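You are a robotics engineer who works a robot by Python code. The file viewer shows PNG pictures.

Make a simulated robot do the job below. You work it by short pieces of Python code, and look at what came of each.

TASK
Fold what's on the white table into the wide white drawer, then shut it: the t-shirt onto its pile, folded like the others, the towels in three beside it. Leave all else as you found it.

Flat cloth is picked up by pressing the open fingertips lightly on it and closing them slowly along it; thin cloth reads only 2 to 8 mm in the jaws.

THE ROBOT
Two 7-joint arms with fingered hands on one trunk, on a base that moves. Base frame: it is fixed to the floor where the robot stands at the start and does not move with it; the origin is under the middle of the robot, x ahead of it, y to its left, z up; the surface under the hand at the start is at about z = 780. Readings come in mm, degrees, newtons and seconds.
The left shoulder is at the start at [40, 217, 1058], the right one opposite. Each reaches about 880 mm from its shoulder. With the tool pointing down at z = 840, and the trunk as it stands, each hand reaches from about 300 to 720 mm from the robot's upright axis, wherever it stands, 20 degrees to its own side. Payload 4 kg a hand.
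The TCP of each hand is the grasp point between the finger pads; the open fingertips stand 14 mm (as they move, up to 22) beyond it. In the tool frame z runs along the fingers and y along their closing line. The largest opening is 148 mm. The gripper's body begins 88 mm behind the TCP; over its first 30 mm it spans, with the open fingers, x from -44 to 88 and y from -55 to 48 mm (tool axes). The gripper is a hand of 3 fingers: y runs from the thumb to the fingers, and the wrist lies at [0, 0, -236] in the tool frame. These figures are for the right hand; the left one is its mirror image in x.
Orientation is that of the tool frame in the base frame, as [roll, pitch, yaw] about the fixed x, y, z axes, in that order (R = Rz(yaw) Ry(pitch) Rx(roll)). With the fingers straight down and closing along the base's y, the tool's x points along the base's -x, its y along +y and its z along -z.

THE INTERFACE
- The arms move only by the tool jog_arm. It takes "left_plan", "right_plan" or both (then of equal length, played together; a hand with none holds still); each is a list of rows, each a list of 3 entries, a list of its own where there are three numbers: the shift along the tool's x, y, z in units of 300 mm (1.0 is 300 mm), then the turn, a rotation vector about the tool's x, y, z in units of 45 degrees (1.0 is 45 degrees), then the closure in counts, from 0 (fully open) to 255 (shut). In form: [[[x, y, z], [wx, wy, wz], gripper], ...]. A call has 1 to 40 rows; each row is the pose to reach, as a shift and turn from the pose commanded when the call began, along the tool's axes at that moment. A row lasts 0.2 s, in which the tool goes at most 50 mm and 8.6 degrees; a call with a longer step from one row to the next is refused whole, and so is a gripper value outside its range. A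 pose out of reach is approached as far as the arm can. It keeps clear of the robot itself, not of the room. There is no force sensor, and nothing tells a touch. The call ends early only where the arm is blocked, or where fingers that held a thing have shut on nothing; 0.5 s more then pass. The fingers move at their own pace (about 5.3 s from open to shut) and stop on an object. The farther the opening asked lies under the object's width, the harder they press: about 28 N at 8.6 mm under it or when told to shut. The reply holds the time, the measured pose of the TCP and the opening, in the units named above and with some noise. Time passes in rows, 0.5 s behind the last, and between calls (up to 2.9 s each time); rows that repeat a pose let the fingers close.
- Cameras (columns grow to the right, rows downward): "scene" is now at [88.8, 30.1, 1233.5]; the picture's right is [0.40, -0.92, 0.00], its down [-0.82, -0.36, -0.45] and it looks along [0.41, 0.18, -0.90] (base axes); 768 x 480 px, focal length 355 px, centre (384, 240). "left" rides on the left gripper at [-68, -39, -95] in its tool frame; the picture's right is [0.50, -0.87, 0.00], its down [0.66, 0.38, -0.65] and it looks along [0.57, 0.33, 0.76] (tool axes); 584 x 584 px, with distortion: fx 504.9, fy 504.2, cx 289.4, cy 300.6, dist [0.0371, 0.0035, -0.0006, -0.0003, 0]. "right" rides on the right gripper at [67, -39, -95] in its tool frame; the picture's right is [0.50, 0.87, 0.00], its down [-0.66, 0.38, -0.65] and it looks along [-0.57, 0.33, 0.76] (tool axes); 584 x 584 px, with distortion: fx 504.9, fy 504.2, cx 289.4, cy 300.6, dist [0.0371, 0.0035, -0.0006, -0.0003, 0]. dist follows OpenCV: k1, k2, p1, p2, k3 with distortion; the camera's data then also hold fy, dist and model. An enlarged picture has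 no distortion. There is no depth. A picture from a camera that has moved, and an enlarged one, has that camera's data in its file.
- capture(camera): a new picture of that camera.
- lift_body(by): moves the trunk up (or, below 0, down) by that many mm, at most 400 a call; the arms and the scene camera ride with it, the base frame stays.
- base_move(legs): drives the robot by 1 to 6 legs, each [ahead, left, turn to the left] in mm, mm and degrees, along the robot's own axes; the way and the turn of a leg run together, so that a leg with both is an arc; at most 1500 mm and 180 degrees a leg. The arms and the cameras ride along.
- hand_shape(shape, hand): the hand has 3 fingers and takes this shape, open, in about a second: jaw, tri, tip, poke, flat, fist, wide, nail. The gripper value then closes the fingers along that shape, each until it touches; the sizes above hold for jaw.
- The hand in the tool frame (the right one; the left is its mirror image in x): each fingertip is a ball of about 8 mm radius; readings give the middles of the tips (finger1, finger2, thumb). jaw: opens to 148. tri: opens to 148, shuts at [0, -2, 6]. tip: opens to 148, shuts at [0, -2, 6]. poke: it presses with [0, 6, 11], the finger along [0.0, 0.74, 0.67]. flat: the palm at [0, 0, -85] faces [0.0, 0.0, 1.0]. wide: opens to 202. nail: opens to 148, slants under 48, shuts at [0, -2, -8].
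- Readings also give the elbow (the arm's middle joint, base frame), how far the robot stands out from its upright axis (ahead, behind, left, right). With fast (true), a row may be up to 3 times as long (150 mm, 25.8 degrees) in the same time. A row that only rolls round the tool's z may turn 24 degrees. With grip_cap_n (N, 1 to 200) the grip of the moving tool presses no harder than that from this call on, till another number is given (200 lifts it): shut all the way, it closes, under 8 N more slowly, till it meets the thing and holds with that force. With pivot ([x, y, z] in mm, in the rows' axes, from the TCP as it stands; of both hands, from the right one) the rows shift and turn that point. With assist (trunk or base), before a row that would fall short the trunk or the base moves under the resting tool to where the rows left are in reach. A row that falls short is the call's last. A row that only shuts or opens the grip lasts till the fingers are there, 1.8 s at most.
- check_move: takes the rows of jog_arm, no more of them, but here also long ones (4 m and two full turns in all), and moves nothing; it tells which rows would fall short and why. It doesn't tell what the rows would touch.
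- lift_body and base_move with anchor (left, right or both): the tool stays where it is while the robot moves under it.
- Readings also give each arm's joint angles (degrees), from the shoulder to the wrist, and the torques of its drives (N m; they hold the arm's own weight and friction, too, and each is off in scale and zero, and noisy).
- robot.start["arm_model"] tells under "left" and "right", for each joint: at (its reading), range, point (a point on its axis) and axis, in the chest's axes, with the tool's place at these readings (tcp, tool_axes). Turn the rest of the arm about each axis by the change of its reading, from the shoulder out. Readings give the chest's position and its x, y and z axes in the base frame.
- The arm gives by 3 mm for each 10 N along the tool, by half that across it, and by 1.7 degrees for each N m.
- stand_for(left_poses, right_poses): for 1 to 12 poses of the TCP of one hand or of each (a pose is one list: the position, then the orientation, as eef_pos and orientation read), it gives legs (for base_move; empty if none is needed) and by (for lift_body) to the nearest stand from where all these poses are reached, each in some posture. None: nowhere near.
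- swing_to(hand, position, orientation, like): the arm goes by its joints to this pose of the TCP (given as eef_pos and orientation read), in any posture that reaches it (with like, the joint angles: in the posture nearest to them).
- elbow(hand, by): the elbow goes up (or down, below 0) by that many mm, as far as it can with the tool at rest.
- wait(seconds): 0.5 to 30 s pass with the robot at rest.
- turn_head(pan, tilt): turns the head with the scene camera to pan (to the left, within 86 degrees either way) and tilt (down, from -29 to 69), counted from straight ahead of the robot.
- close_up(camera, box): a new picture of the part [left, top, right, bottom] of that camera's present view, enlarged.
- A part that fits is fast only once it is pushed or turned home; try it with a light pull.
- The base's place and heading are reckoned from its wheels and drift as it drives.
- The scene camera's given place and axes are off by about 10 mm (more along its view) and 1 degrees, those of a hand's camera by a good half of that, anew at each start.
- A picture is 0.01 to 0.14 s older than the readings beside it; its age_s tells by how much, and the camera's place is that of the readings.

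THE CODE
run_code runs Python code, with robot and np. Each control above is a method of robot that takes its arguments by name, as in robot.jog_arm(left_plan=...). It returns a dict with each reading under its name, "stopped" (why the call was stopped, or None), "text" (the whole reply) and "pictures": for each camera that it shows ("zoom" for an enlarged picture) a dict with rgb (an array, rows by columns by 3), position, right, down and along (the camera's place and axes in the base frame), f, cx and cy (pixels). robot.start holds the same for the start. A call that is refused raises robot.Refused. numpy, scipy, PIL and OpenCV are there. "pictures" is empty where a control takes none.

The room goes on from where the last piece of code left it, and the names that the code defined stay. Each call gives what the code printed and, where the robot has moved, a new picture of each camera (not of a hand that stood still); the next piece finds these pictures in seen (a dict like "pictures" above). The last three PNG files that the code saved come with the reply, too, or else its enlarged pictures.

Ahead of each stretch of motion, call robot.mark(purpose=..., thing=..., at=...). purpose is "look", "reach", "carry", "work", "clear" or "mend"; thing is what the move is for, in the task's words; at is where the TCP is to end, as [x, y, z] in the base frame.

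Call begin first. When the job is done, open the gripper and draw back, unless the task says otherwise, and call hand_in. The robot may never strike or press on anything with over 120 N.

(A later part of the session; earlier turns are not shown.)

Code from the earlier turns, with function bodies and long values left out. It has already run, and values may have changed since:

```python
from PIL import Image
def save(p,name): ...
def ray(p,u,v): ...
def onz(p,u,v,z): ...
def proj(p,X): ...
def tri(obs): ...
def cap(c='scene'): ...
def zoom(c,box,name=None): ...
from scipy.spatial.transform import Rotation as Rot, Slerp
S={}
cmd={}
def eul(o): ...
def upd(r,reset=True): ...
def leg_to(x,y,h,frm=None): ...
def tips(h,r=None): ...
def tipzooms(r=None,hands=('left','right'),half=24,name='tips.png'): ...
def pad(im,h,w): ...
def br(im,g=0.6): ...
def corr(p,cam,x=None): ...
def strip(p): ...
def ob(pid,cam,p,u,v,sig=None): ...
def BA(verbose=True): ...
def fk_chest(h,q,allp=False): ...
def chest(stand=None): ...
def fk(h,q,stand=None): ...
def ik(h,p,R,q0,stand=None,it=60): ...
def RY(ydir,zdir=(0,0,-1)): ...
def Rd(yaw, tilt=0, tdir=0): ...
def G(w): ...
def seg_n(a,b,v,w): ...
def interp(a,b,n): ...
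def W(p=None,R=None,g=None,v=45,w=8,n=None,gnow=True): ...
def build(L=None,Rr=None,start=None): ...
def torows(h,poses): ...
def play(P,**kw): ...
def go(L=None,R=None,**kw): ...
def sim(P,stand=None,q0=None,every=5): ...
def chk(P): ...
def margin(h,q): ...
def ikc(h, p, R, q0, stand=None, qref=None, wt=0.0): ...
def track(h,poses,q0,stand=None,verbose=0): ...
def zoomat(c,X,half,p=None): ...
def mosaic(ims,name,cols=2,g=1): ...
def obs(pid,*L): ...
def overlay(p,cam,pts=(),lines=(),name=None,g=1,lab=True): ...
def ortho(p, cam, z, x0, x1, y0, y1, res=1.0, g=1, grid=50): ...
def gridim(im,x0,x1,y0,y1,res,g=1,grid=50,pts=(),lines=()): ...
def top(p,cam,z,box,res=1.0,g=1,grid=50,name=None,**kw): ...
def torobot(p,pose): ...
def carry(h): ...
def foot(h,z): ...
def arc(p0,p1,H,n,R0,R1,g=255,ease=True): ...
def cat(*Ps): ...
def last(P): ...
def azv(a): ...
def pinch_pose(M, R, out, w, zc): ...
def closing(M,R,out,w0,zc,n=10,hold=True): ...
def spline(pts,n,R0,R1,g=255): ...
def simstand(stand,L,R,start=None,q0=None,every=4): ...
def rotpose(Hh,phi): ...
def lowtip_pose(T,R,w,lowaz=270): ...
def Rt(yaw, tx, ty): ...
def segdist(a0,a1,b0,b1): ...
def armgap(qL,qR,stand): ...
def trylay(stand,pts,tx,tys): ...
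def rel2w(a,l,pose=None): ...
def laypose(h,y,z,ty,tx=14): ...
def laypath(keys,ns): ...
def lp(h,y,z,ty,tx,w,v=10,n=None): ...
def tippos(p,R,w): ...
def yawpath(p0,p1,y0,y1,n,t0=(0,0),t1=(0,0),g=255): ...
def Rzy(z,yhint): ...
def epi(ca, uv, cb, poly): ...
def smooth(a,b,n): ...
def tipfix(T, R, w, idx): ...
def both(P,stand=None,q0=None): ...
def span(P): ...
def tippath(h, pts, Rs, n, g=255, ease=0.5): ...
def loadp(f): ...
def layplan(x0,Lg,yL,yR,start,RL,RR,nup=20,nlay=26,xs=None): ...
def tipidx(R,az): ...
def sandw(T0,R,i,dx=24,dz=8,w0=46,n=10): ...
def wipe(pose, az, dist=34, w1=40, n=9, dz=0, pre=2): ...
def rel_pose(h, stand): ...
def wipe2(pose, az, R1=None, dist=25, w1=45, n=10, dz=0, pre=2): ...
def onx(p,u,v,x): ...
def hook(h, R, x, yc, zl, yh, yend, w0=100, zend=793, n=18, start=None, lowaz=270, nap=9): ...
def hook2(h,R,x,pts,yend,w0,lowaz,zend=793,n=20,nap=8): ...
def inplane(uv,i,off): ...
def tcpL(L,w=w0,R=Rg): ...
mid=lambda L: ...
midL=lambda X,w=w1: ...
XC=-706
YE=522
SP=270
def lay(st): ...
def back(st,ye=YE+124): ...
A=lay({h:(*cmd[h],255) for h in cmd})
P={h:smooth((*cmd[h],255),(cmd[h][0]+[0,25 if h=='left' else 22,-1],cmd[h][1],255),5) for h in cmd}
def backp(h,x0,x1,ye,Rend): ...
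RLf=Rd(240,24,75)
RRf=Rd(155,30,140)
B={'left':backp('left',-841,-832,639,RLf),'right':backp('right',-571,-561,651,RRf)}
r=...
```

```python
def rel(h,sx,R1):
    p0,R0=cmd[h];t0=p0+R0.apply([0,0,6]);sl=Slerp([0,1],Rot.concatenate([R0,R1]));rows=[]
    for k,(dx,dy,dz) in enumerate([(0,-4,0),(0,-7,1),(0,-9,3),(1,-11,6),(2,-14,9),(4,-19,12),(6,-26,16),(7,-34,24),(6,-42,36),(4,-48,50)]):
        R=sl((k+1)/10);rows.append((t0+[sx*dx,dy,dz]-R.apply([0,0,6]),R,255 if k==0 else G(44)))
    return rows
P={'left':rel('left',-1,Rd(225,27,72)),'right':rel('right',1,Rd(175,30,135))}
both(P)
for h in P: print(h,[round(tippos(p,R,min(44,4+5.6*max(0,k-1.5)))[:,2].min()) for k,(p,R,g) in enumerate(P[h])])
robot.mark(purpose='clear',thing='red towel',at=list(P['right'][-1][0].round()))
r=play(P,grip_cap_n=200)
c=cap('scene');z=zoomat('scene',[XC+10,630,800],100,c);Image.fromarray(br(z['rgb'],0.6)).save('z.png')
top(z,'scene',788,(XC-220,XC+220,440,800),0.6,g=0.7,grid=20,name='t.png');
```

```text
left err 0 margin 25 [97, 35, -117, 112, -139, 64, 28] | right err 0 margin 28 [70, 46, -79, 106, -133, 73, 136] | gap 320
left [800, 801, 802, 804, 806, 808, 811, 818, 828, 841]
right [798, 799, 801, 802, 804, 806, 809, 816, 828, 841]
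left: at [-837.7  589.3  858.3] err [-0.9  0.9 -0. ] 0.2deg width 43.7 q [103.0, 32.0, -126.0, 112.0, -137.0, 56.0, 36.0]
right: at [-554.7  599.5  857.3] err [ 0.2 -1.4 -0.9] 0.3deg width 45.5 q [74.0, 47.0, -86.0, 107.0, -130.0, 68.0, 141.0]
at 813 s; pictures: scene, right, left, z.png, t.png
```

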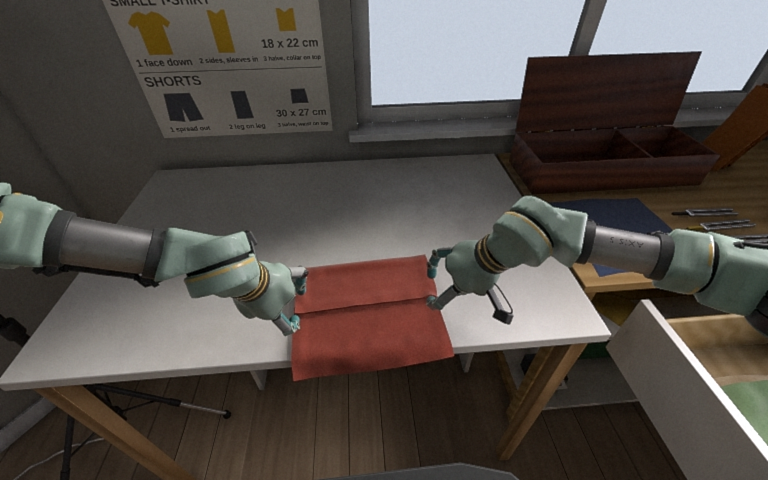

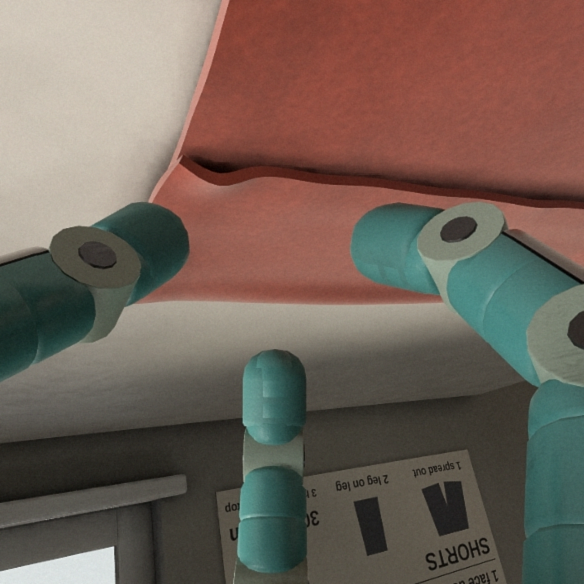

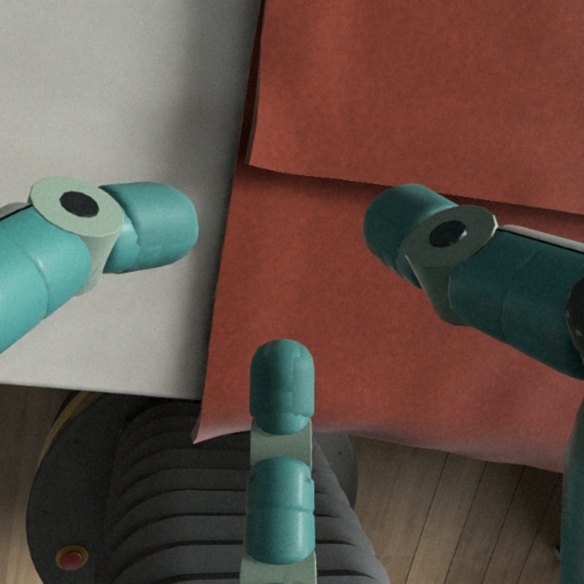

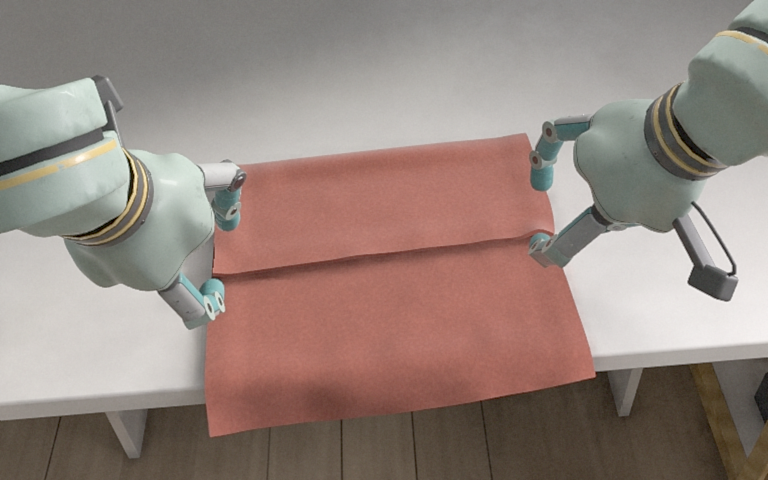

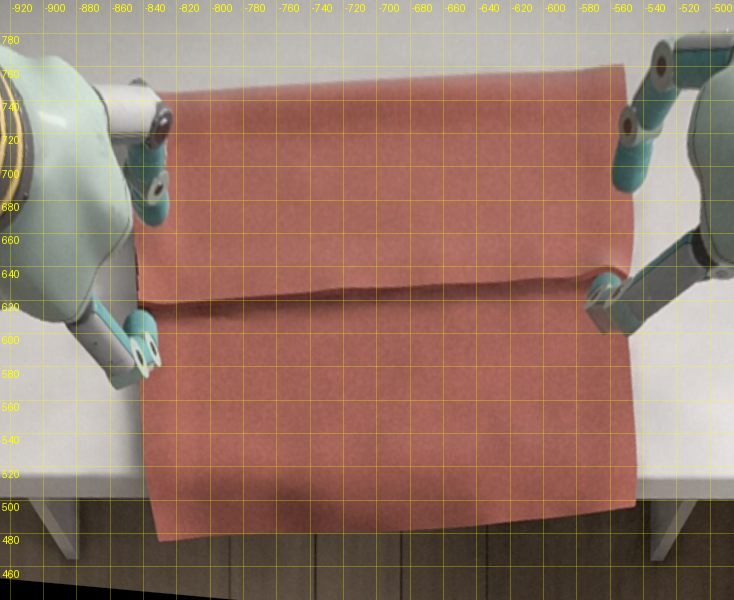

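```python
Ra=Rd(180,28,140);iA=tipidx(Ra,0)
m=lambda X,R=Ra: tipfix(X,R,44,iA)+R.apply([0,0,6])
rows=tippath('right',[m([-560,588,815]),m([-570,584,796])],[(1,Ra)],4,g=G(44),ease=0.3)
rows+=[(tipfix(X,Ra,44,iA),Ra,G(44)) for X in [(-571,583,791),(-571,580,790.5),(-571,575,790.5),(-571,570,790.5),(-571,566,790.5),(-571,565,794),(-571,563,806)]]
print(tippos(rows[6][0],Ra,44).round())
RLh=Rd(178,35,58);RRh=Rd(362,35,122);W0=104
iLh=tipidx(RLh,238);iRh=tipidx(RRh,302)
hovL=tipfix([-824,455,790+115],RLh,W0,iLh);hovR=tipfix([-560,455,790+115],RRh,W0,iRh)
mids=[(0.33,Rd(240,24,132)),(0.66,Rd(301,28,126)),(1,RRh)]
rowsR=rows+tippath(rows[-1],[(-585,550,870),hovR+RRh.apply([0,0,6])],mids,26,g=G(W0),ease=0.25)
rowsL=[(cmd['left'][0],cmd['left'][1],G(44))]*(len(rowsR)-16)+tippath('left',[hovL+RLh.apply([0,0,6])],[(1,RLh)],16,g=G(W0),ease=0.6)
P={'left':rowsL,'right':rowsR};both(P);r=chk(P);print(len(rowsR),hovL.round(),hovR.round())
print(max(np.degrees((a[1]*b[1].inv()).magnitude()) for a,b in zip(rowsR[:-1],rowsR[1:])))
```

```text
[[-615.  547.  799.]
 [-612.  597.  815.]
 [-571.  575.  790.]]
left err 0 margin 7 [105, 40, -114, 137, -148, 70, -1] | right err 0 margin 5 [105, 46, -114, 139, -148, 70, -5] | gap 272
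right hand would fall short: row 36, 37 (row 36: joint 5, 7 at its end (1 is at the shoulder); short by 2.0 mm and 122.0 degrees; another posture of the arm reaches the last pose; with assist the robot looks for a place from which the rows are in reach)
left fingertips at the last pose, as now bent (base frame): [[-814.0, 522.0, 948.0], [-811.0, 476.0, 921.0], [-770.0, 495.0, 947.0]]
right fingertips at the last pose, as now bent (base frame): [[-571.0, 520.0, 948.0], [-574.0, 475.0, 922.0], [-616.0, 493.0, 948.0]]
37 [-800.  494.  945.] [-584.  494.  945.]
8.219786499001142
at 813 s; pictures: scene
```

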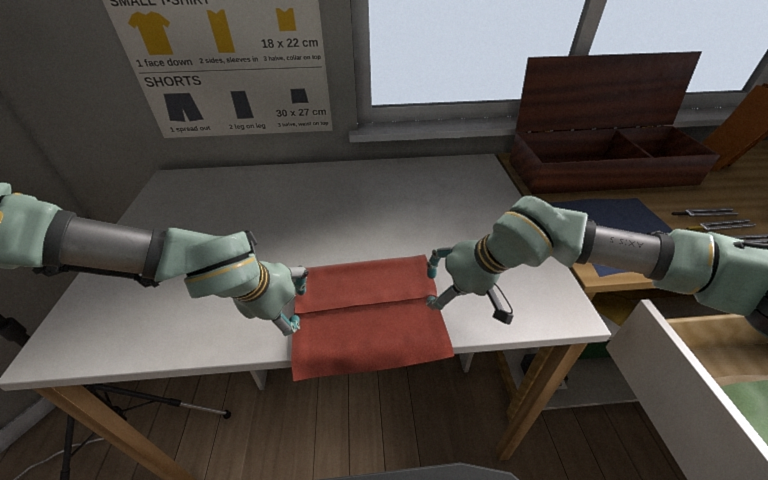

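```python
hovL=tipfix([-824,464,790+115],RLh,W0,iLh);hovR=tipfix([-560,464,790+115],RRh,W0,iRh)
rowsR=rows+tippath(rows[-1],[(-585,555,870),hovR+RRh.apply([0,0,6])],mids,26,g=G(W0),ease=0.25)
for k in range(len(rows),len(rows)+2): rowsR[k]=(rowsR[k][0],rowsR[k][1],G(44))
rowsL=[(cmd['left'][0],cmd['left'][1],G(44))]*(len(rowsR)-16)+tippath('left',[hovL+RLh.apply([0,0,6])],[(1,RLh)],16,g=G(W0),ease=0.6)
k=14
robot.mark(purpose='work',thing='red towel',at=list(rows[-2][0].round()))
r=play({'right':rowsR[:k]})
P2={'left':rowsL[k:],'right':rowsR[k:]};r=chk(P2)
if 'every row' in r['text']:
    robot.mark(purpose='reach',thing='red towel',at=[-570,505,800])
    r=play(P2)
    r=upd(robot.lift_body(by=-115));print(S['chest position'],tips('left').round(),tips('right').round())
    c=cap('scene');z=zoomat('scene',[XC+10,600,800],110,c);Image.fromarray(br(z['rgb'],0.6)).save('z.png')
    top(z,'scene',783,(XC-220,XC+220,440,800),0.6,g=0.7,grid=20,name='t.png')
```

```text
right: at [-593.7  557.6  834.8] err [-0.5 -1.5 -0.6] 0.6deg width 100.6 q [76.0, 43.0, -92.0, 112.0, -134.0, 69.0, 129.0]
every row is in reach
left fingertips at the last pose, as now bent (base frame): [[-814.0, 531.0, 948.0], [-811.0, 485.0, 921.0], [-770.0, 504.0, 947.0]]
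right fingertips at the last pose, as now bent (base frame): [[-555.0, 554.0, 956.0], [-561.0, 464.0, 905.0], [-644.0, 499.0, 956.0]]
left: at [-799.8  503.7  944. ] err [-0.2  0.6 -0.6] 0.3deg width 100.3 q [113.0, 36.0, -124.0, 136.0, -147.0, 61.0, 8.0]
right: at [-585.   501.8  944.2] err [-0.6 -1.3 -0.4] 0.3deg width 100.6 q [114.0, 42.0, -125.0, 138.0, -147.0, 61.0, 4.0]
[-703.4, 48.3, 1044.2] [[-829.  554.  843.]
 [-824.  465.  792.]
 [-742.  499.  843.]] [[-556.  553.  844.]
 [-561.  464.  793.]
 [-644.  499.  844.]]
at 824 s; pictures: scene, right, left, z.png, t.png
```

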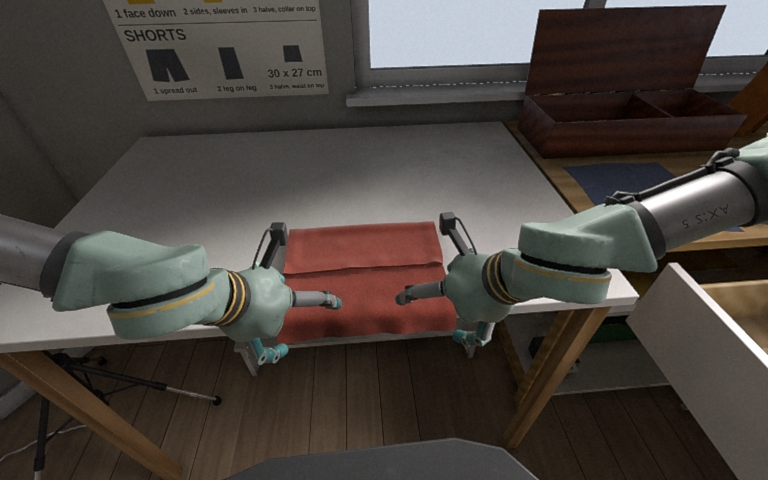

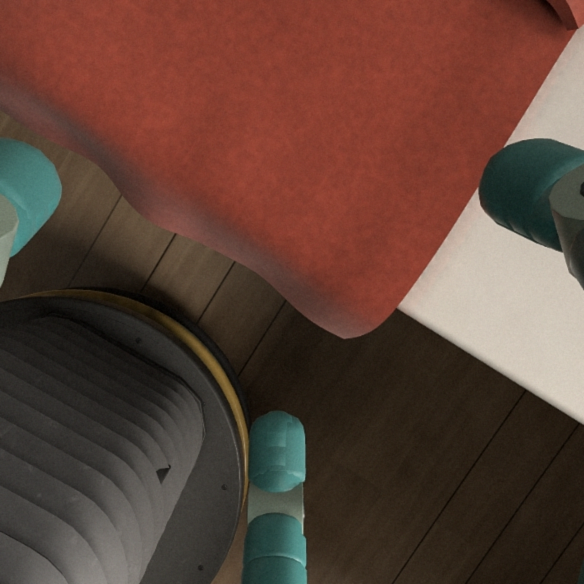

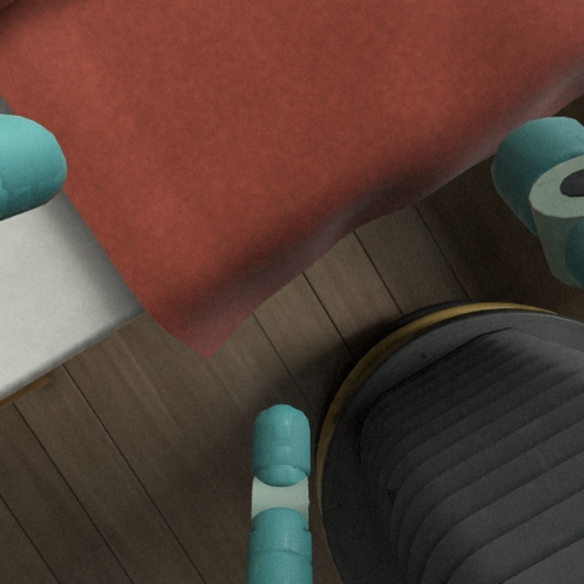

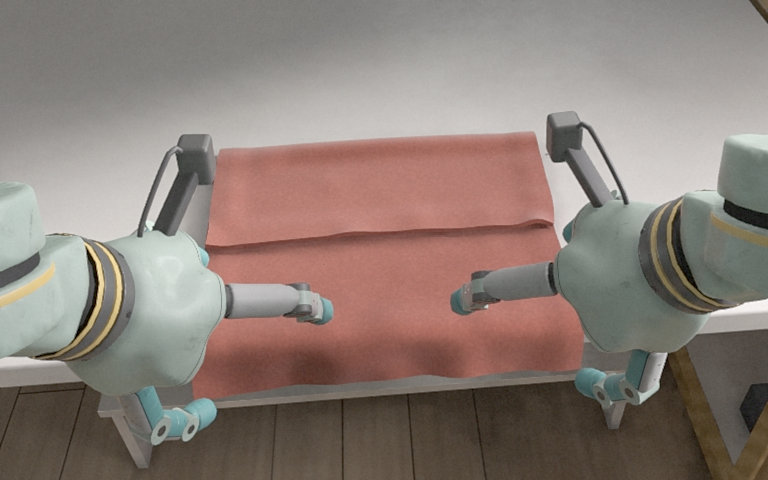

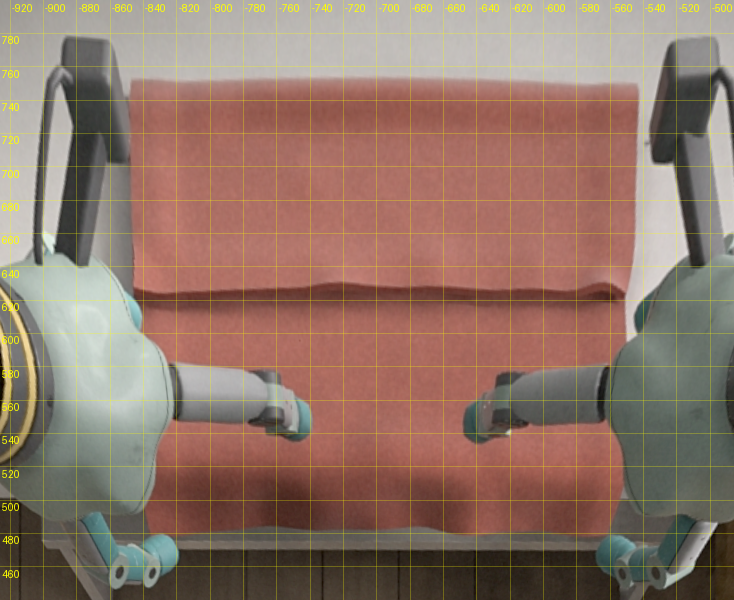

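```python
lcc=corr(cap('left'),'left');rcc=corr(cap('right'),'right')
za=zoom('scene',[250,315,330,365]);zb=zoom('scene',[410,305,490,355]);zac=corr(za,'scene');zbc=corr(zb,'scene')
mosaic([za,zb],'z.png',g=0.6)
print('edge L',[onz(lcc,u,v,780).round() for u,v in[(143,313),(0,395)]],'edge R',[onz(rcc,u,v,780).round() for u,v in[(398,308),(584,425)]])
print('side L',[onz(lcc,u,v,785).round() for u,v in[(143,310),(70,205),(0,95)]],'side R',[onz(rcc,u,v,785).round() for u,v in[(398,305),(478,185),(575,35)]])
```

```text
cell 768 480
edge L [array([-847.,  521.,  780.]), array([-905.,  522.,  780.])] edge R [array([-549.,  521.,  780.]), array([-472.,  521.,  780.])]
side L [array([-845.,  522.,  785.]), array([-846.,  563.,  785.]), array([-846.,  603.,  785.])] side R [array([-551.,  522.,  785.]), array([-551.,  568.,  785.]), array([-551.,  621.,  785.])]
at 824 s; pictures: z.png
```

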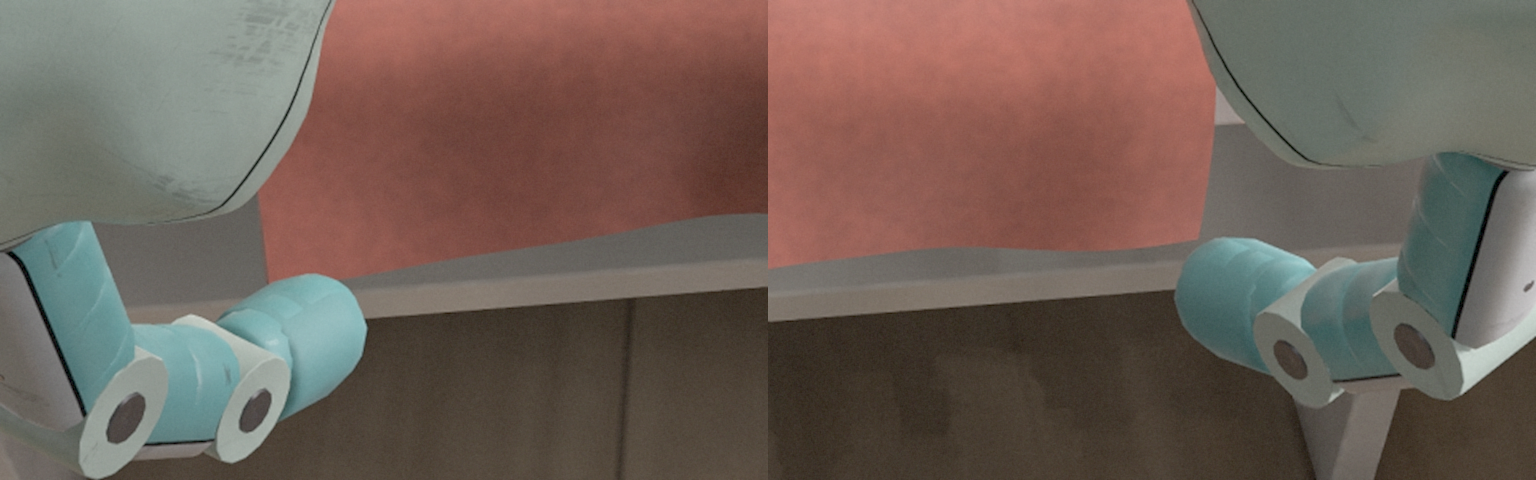

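```python
CL,e=tri([(zac,271,293),(lcc,209,358)]);print(CL.round(1),e)
CR,e=tri([(zbc,432,238),(rcc,346,338)]);print(CR.round(1),e)
for uv in[(240,325),(300,275),(340,238)]: print('L hem',*[np.round(a,1) for a in epi(lcc,uv,zac,[(271,293),(350,278),(560,240),(700,214)])])
for uv in[(310,318),(270,285),(232,260)]: print('R hem',*[np.round(a,1) for a in epi(rcc,uv,zbc,[(432,238),(330,250),(180,247),(0,268)])])
```

```text
[-842.   493.4  756.4] [0.4, 0.4]
[-552.8  499.8  750.7] [0.3, 0.3]
L hem [-824.5  498.1  753.2] 1.6
L hem [-793.4  502.8  751.3] 1.0
L hem [-771.8  507.1  749.2] 5.7
R hem [-569.8  499.1  751. ] 0.9
R hem [-590.5  501.8  749.7] 1.7
R hem [-608.8  502.2  749.4] 0.8
at 824 s; pictures: none, as the robot has not moved
```

```python
W0=120
pts=[(467,764),(473,749),(484,741),(497,738.5),(508,738),(514,739)]
aL,cL=hook2('left',RLh,-830,pts,489,W0,238,nap=4,n=22)
aR,cR=hook2('right',RRh,-567,pts,489,W0,302,nap=4,n=22)
PA={'left':aL,'right':aR};PC={'left':cL,'right':cR}
both(cat(PA,PC));r=chk(cat(PA,PC))
print(tippos(aL[-1][0],RLh,W0).round(),tippos(aR[-1][0],RRh,W0).round())
if 'every row' in r['text']:
    robot.mark(purpose='reach',thing='red towel',at=list(cR[-1][0].round()))
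    r=play(PA)
    print(tips('left').round(),tips('right').round())
    mosaic([zoom('scene',[235,290,355,365]),zoom('scene',[385,285,505,360])],'z.png',g=0.6)
```

```text
left err 0 margin 7 [98, 46, -112, 137, -152, 70, -7] | right err 0 margin 6 [98, 49, -112, 138, -152, 71, -9] | gap 264
every row is in reach
left fingertips at the last pose, as now bent (base frame): [[-856.0, 545.0, 816.0], [-851.0, 457.0, 765.0], [-769.0, 491.0, 816.0]]
right fingertips at the last pose, as now bent (base frame): [[-541.0, 546.0, 816.0], [-546.0, 457.0, 765.0], [-629.0, 491.0, 816.0]]
[[-830.  514.  739.]
 [-836.  617.  798.]
 [-735.  554.  798.]] [[-561.  617.  798.]
 [-567.  514.  739.]
 [-662.  554.  798.]]
left: at [-802.4  558.4  783.1] err [-0.3 -0.3 -0.1] 0.3deg width 118.4 q [104.0, 36.0, -123.0, 123.0, -147.0, 55.0, 0.0]
right: at [-595.2  558.4  782. ] err [-0.3 -0.3 -1.2] 0.2deg width 118.0 q [103.0, 40.0, -122.0, 124.0, -148.0, 56.0, -2.0]
[[-836.  616.  798.]
 [-830.  514.  740.]
 [-736.  554.  797.]] [[-562.  615.  796.]
 [-568.  514.  738.]
 [-662.  554.  796.]]
cell 768 480
at 827 s; pictures: scene, right, left, z.png
```

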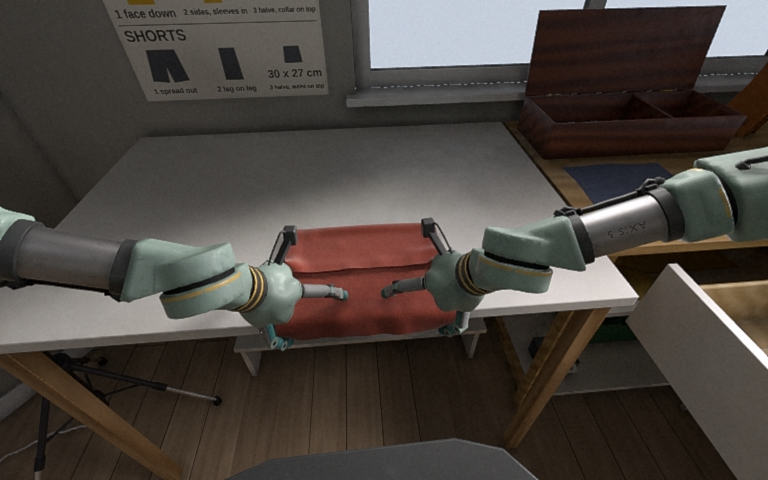

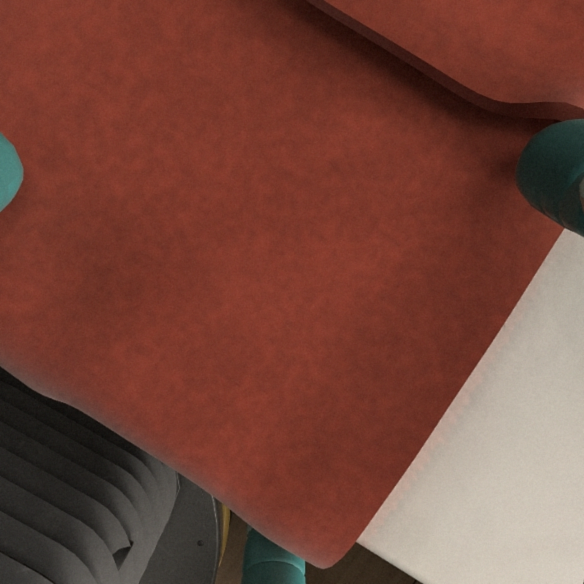

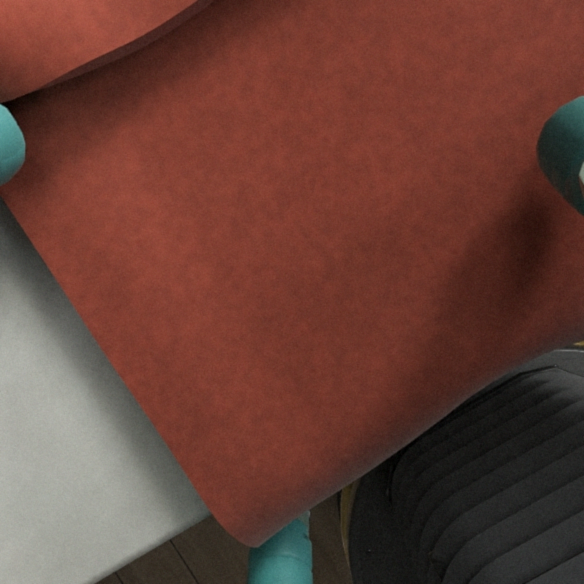

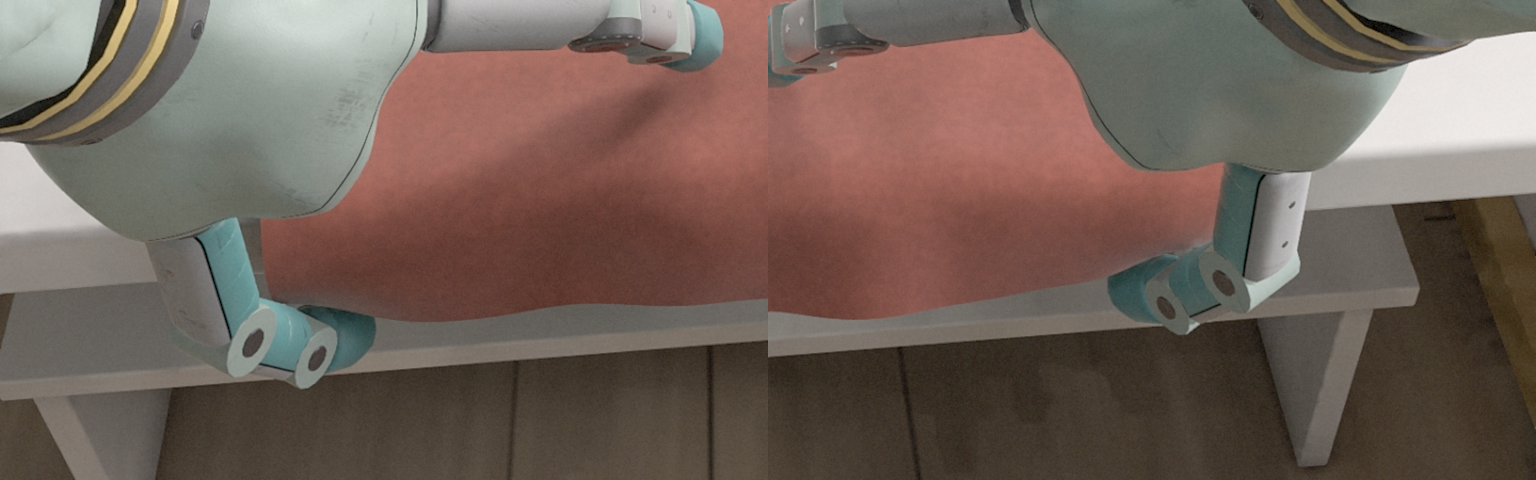

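```python
RLh2=Rd(178,42,58);RRh2=Rd(362,42,122)
def drop(h,R0,R1,x,i):
    sl=Slerp([0,1],Rot.concatenate([R0,R1]))
    return [(tipfix([x,514+1*s,739-11*s],sl(s),W0,i),sl(s),G(W0)) for s in (0.3,0.65,1.0)]
P={'left':drop('left',RLh,RLh2,-830,iLh),'right':drop('right',RRh,RRh2,-567,iRh)}
both(P);r=chk(P);print(tippos(P['left'][-1][0],RLh2,W0).round())
if 'every row' in r['text']:
    robot.mark(purpose='mend',thing='red towel',at=list(P['right'][-1][0].round()))
    r=play(P)
    print(tips('left').round(),tips('right').round())
    mosaic([zoom('scene',[235,290,355,365]),zoom('scene',[385,285,505,360])],'z.png',g=0.6)
```

```text
left err 0 margin 4 [86, 44, -105, 126, -160, 65, -10] | right err 0 margin 4 [85, 47, -104, 127, -160, 66, -11] | gap 269
every row is in reach
left fingertips at the last pose, as now bent (base frame): [[-840.0, 611.0, 796.0], [-830.0, 516.0, 728.0], [-740.0, 549.0, 796.0]]
right fingertips at the last pose, as now bent (base frame): [[-558.0, 610.0, 795.0], [-567.0, 516.0, 727.0], [-657.0, 549.0, 795.0]]
[[-830.  515.  728.]
 [-840.  611.  797.]
 [-739.  548.  797.]]
left: at [-805.9  554.9  777.9] err [-0.7  0.1 -0.4] 0.3deg width 118.4 q [98.0, 40.0, -121.0, 127.0, -163.0, 58.0, 6.0]
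right: at [-592.1  554.1  777. ] err [-0.3 -0.7 -1.3] 0.2deg width 118.0 q [97.0, 44.0, -120.0, 128.0, -163.0, 58.0, 4.0]
[[-840.  610.  797.]
 [-830.  516.  728.]
 [-741.  548.  796.]] [[-558.  609.  794.]
 [-568.  515.  727.]
 [-657.  548.  795.]]
cell 768 480
at 828 s; pictures: scene, right, left, z.png
```

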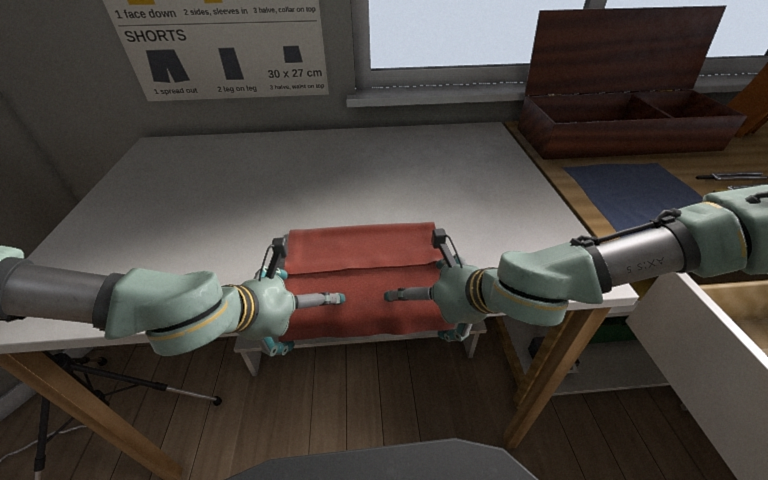

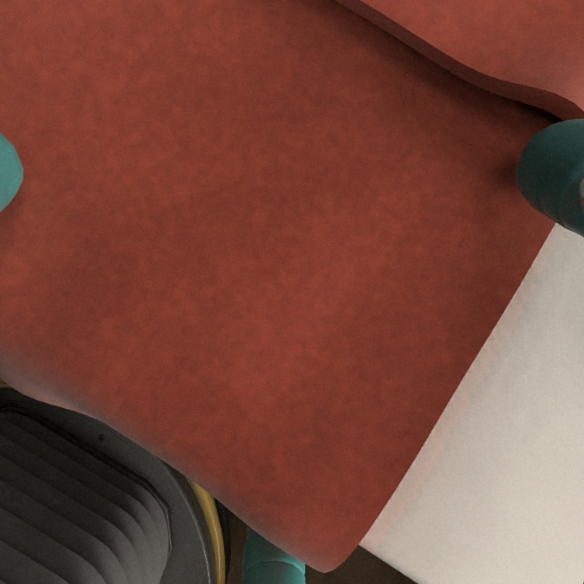

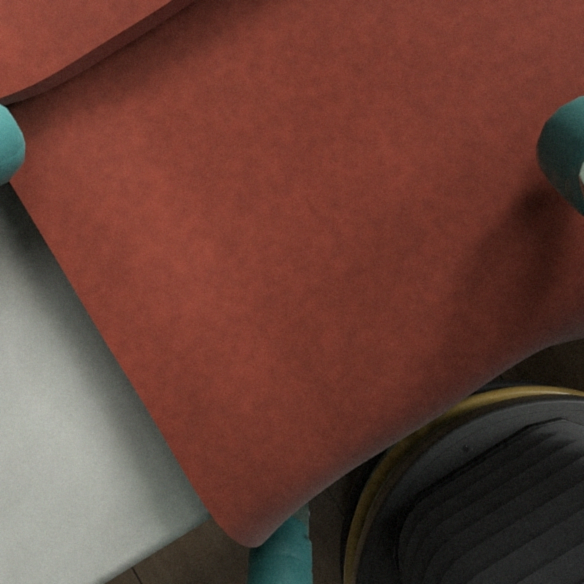

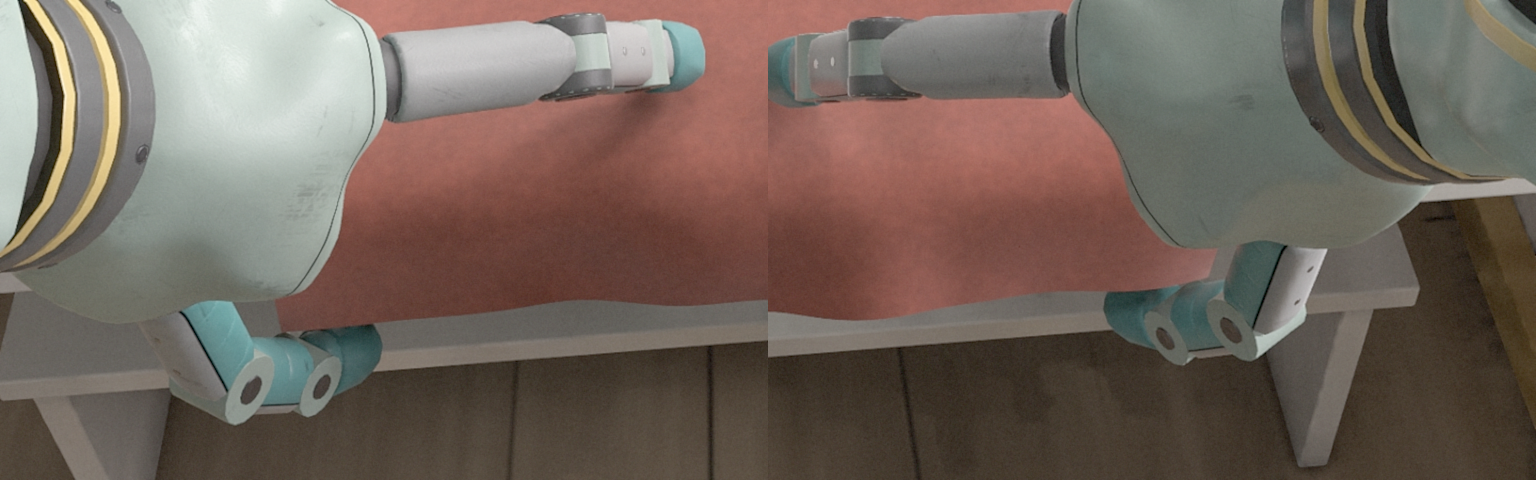

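```python
za=zoom('scene',[255,320,319,360]);zb=zoom('scene',[420,312,484,352]);zac=corr(za,'scene');zbc=corr(zb,'scene')
mosaic([za,zb],'z.png',g=0.55)
zl=corr(zoom('scene',[235,290,355,365]),'scene');zr_=corr(zoom('scene',[385,285,505,360]),'scene')
for nm,cc_,uv in[('L',zl,(280,333)),('Lh',zl,(350,325)),('R',zr_,(442,281)),('Rh',zr_,(380,289))]:
    print(nm,[onz(cc_,*uv,h).round() for h in(756,750,744,738)])
print(proj(zl,tips('left')[1]),proj(zr_,tips('right')[1]))
lcc=corr(cap('left'),'left');rcc=corr(cap('right'),'right')
print([onz(lcc,250,548,h).round() for h in(775,765,755,745)],[onz(rcc,325,572,h).round() for h in(775,765,755,745)])
```

```text
cell 768 480
L [array([-843.,  501.,  756.]), array([-845.,  505.,  750.]), array([-847.,  509.,  744.]), array([-848.,  513.,  738.])]
Lh [array([-826.,  502.,  756.]), array([-827.,  506.,  750.]), array([-829.,  510.,  744.]), array([-830.,  514.,  738.])]
R [array([-555.,  500.,  756.]), array([-553.,  503.,  750.]), array([-551.,  507.,  744.]), array([-550.,  511.,  738.])]
Rh [array([-571.,  499.,  756.]), array([-570.,  503.,  750.]), array([-568.,  506.,  744.]), array([-567.,  510.,  738.])]
[357.2 338.1] [369.2 298.4]
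[array([-845.,  507.,  775.]), array([-848.,  503.,  765.]), array([-851.,  500.,  755.]), array([-854.,  496.,  745.])] [array([-550.,  510.,  775.]), array([-546.,  506.,  765.]), array([-543.,  502.,  755.]), array([-540.,  498.,  745.])]
at 828 s; pictures: z.png
```

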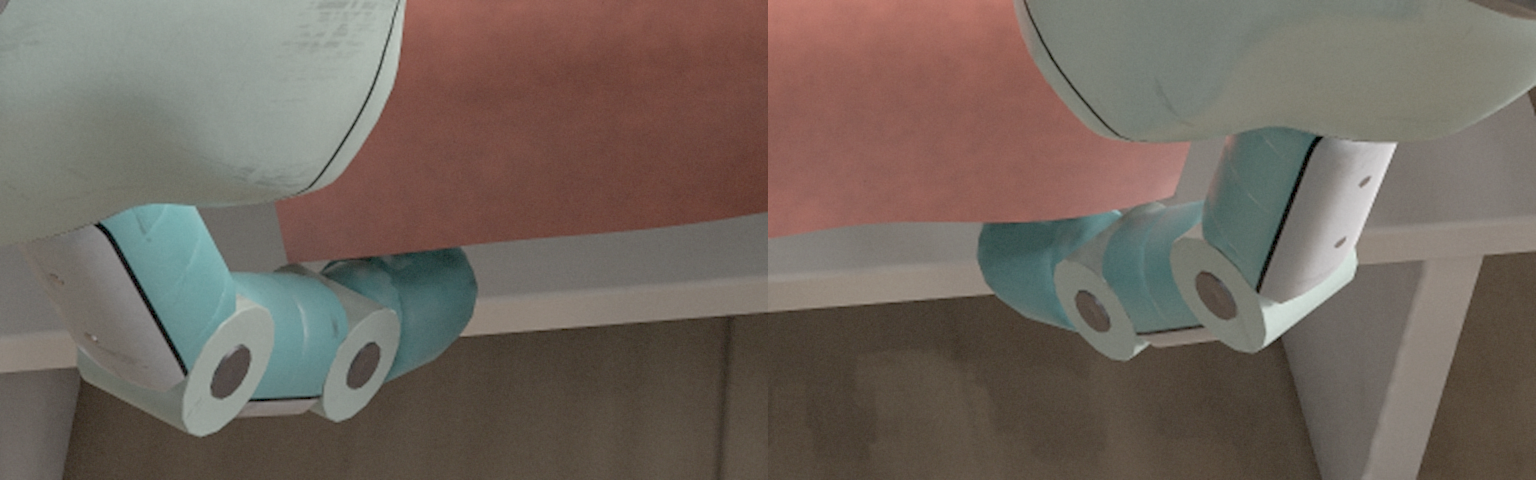

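```python
path=[(521,728),(525,731),(524,736),(518,739),(511,742),(504,747),(500,755)]
def sweep(R0,R1,x,i):
    sl=Slerp([0,1],Rot.concatenate([R0,R1]));ss=[0,0,0.1,0.3,0.5,0.75,1];ws=[120,120,120,120,120,114,108]
    return [(tipfix([x,y,z],sl(s),min(W0,w+5),i),sl(s),G(w)) for (y,z),s,w in zip(path,ss,ws)]
P={'left':sweep(RLh2,RLh,-829,iLh),'right':sweep(RRh2,RRh,-568,iRh)}
both(P);r=chk(P);print([tippos(p,R,120)[[0,2]].round().tolist() for p,R,g in P['left']])
if 'every row' in r['text']:
    robot.mark(purpose='reach',thing='red towel',at=list(P['right'][-1][0].round()))
    r=play(P)
    print(tips('left').round(),tips('right').round())
    mosaic([zoom('scene',[235,290,355,365]),zoom('scene',[385,285,505,360])],'z.png',g=0.6)
```

```text
left err 0 margin 5 [97, 40, -111, 126, -147, 65, -9] | right err 0 margin 4 [97, 43, -111, 127, -148, 66, -10] | gap 265
every row is in reach
left fingertips at the last pose, as now bent (base frame): [[-836.0, 601.0, 812.0], [-830.0, 499.0, 753.0], [-736.0, 538.0, 811.0]]
right fingertips at the last pose, as now bent (base frame): [[-561.0, 600.0, 810.0], [-567.0, 498.0, 752.0], [-661.0, 538.0, 810.0]]
[[[-829.0, 521.0, 728.0], [-738.0, 554.0, 797.0]], [[-829.0, 525.0, 731.0], [-738.0, 558.0, 800.0]], [[-829.0, 524.0, 736.0], [-738.0, 558.0, 804.0]], [[-829.0, 518.0, 739.0], [-737.0, 553.0, 805.0]], [[-829.0, 511.0, 742.0], [-736.0, 548.0, 806.0]], [[-829.0, 504.0, 747.0], [-735.0, 542.0, 808.0]], [[-831.0, 498.0, 753.0], [-736.0, 538.0, 812.0]]]
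left: at [-803.2  542.7  796.4] err [-0.6  0.5 -0.8] 0.2deg width 104.3 q [105.0, 37.0, -122.0, 127.0, -148.0, 58.0, 1.0]
right: at [-594.2  542.7  795.8] err [ 0.2  0.5 -1.4] 0.2deg width 104.0 q [106.0, 40.0, -122.0, 128.0, -148.0, 58.0, -0.0]
[[-834.  595.  809.]
 [-828.  502.  755.]
 [-742.  539.  810.]] [[-565.  595.  809.]
 [-569.  503.  754.]
 [-655.  538.  810.]]
cell 768 480
at 831 s; pictures: scene, right, left, z.png
```

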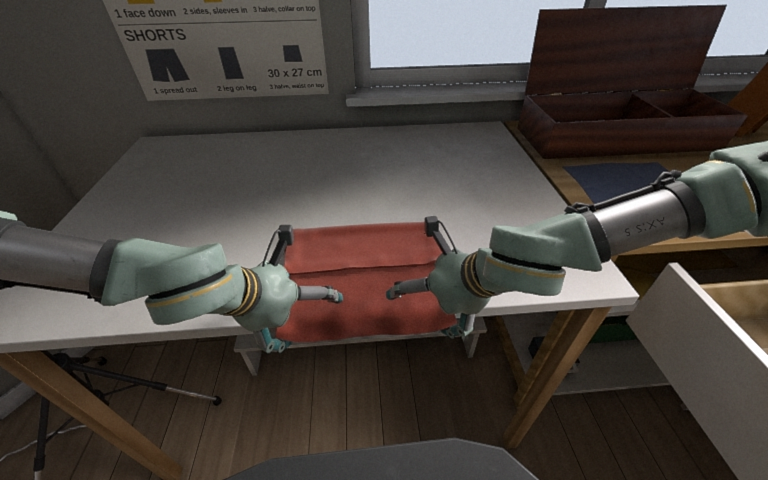

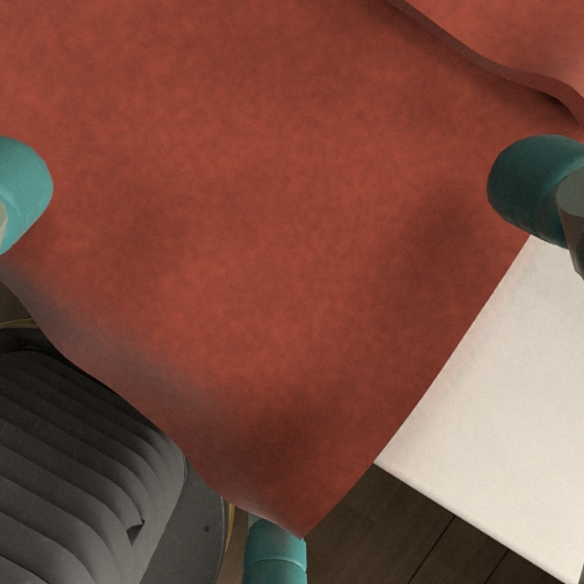

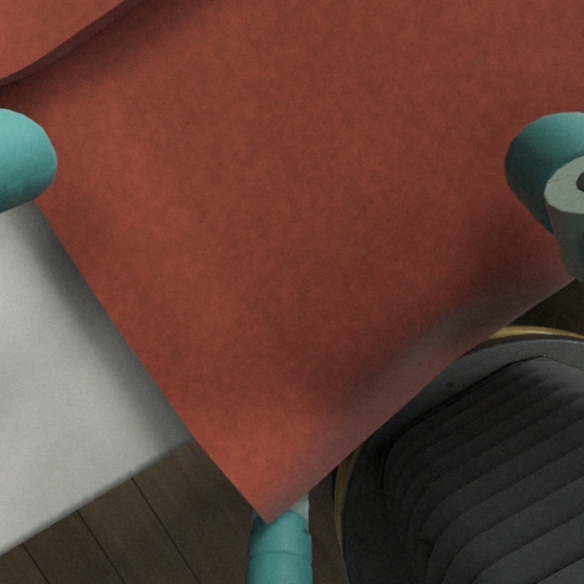

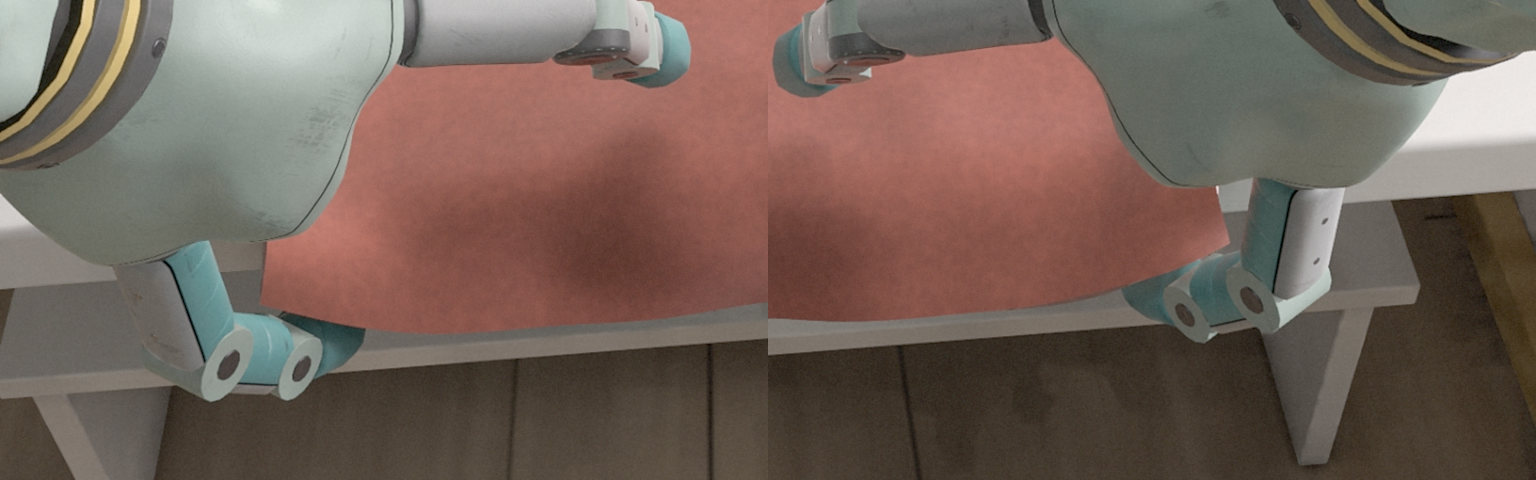

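```python
def cl(R,x,i,w0=104,n=19):
    out=[]
    for k in range(1,n+1):
        t=k/n;w=w0*(1-t);u=min(1,t/0.85);z=755+(793-755)*u;y=np.interp(z,[755,770,793],[502,497,491])
        out.append((tipfix([x,y,z],R,min(w0,w+7),i),R,G(w)))
    return out+[out[-1]]*3
P={'left':cl(RLh,-830,iLh),'right':cl(RRh,-567,iRh)}
both(P);r=chk(P)
if 'every row' in r['text']:
    robot.mark(purpose='reach',thing='red towel',at=list(P['right'][-1][0].round()))
    r=play(P,grip_cap_n=22)
    print(tips('left').round(),tips('right').round())
    c=cap('scene');z=zoomat('scene',[XC+10,600,800],110,c)
    top(z,'scene',790,(XC-220,XC+220,440,800),0.6,g=0.7,grid=20,name='t.png')
```

```text
left err 0 margin 7 [98, 46, -112, 137, -151, 70, -7] | right err 0 margin 6 [98, 49, -112, 138, -151, 70, -9] | gap 271
every row is in reach
left fingertips at the last pose, as now bent (base frame): [[-857.0, 549.0, 817.0], [-852.0, 457.0, 763.0], [-766.0, 493.0, 817.0]]
right fingertips at the last pose, as now bent (base frame): [[-540.0, 549.0, 816.0], [-545.0, 456.0, 763.0], [-631.0, 493.0, 816.0]]
left: at [-826.4  497.2  803.6] err [ 0.2  0.8 -1.2] 0.2deg width 0.0 q [106.0, 43.0, -123.0, 137.0, -153.0, 64.0, 2.0]
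right: at [-570.5  497.3  803.5] err [-0.1  0.9 -1.3] 0.2deg width 0.0 q [108.0, 46.0, -124.0, 138.0, -153.0, 63.0, 2.0]
[[-826.  506.  801.]
 [-828.  494.  793.]
 [-818.  500.  800.]] [[-569.  507.  800.]
 [-568.  493.  790.]
 [-579.  500.  800.]]
at 836 s; pictures: scene, right, left, t.png
```

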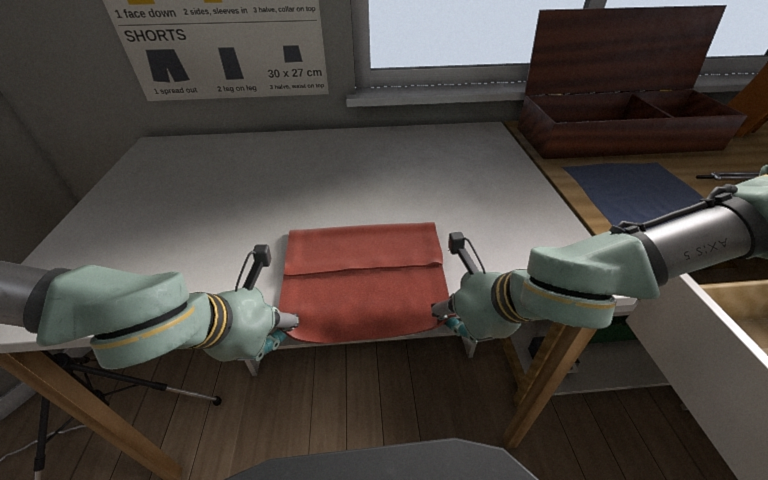

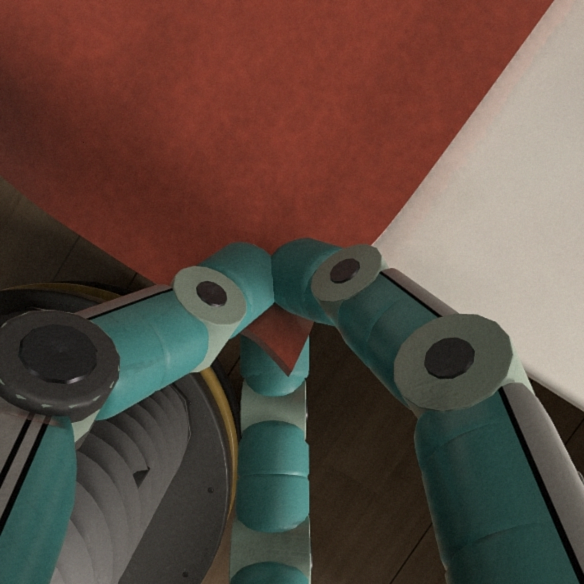

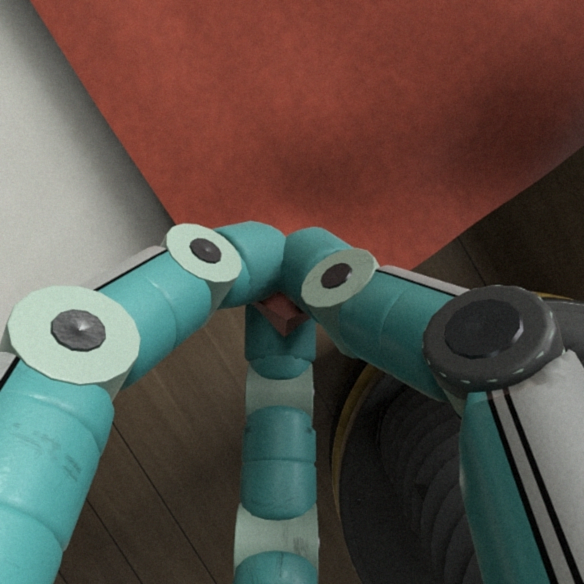

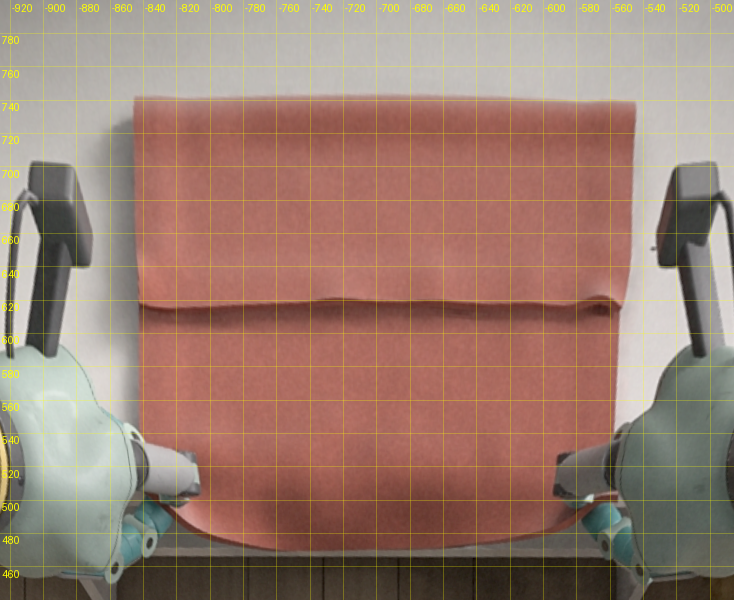

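```python
arc=[(520,835),(558,878),(612,894),(662,880),(698,846),(709,811)]
RL3=Rt(200,14,6);RR3=Rt(340,-14,6)
P={'left':tippath('left',[(x,y,z) for x,(y,z) in zip([-826,-828,-829,-829,-829,-829],arc)],[(0.5,Rt(190,16,17)),(1,RL3)],20,ease=0.6),
   'right':tippath('right',[(x,y,z) for x,(y,z) in zip([-571,-570,-569,-569,-569,-569],arc)],[(0.5,Rt(350,-16,17)),(1,RR3)],20,ease=0.6)}
both(P);print(span(P));r=chk(P)
if 'every row' in r['text']:
    robot.mark(purpose='work',thing='red towel',at=list(P['right'][-1][0].round()))
    r=play(P)
    c=cap('scene');z=zoomat('scene',[XC+8,670,800],85,c);Image.fromarray(br(z['rgb'],0.6)).save('z.png')
    top(z,'scene',800,(XC-220,XC+220,540,800),0.6,g=0.7,grid=20,name='t.png')
```

```text
left err 0 margin 8 [97, 18, -109, 53, -88, 81, -64] | right err 0 margin 7 [98, 21, -109, 56, -89, 81, -62] | gap 308
[253, 254, 254, 255, 256, 257, 258, 258, 259, 260, 260, 260, 260, 260, 260, 260, 260, 260, 260, 260]
every row is in reach
left fingertips at the last pose, as now bent (base frame): [[-833.0, 715.0, 810.0], [-831.0, 700.0, 809.0], [-823.0, 712.0, 812.0]]
right fingertips at the last pose, as now bent (base frame): [[-564.0, 715.0, 807.0], [-568.0, 698.0, 806.0], [-576.0, 712.0, 811.0]]
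left: at [-830.5  709.3  817.2] err [-0.1  0.9  0.4] 0.6deg width 0.0 q [100.0, 18.0, -115.0, 56.0, -82.0, 77.0, -61.0]
right: at [-567.4  708.9  815.7] err [ 0.2  0.5 -1.1] 0.3deg width 0.0 q [101.0, 21.0, -117.0, 59.0, -81.0, 75.0, -61.0]
at 842 s; pictures: scene, right, left, z.png, t.png
```

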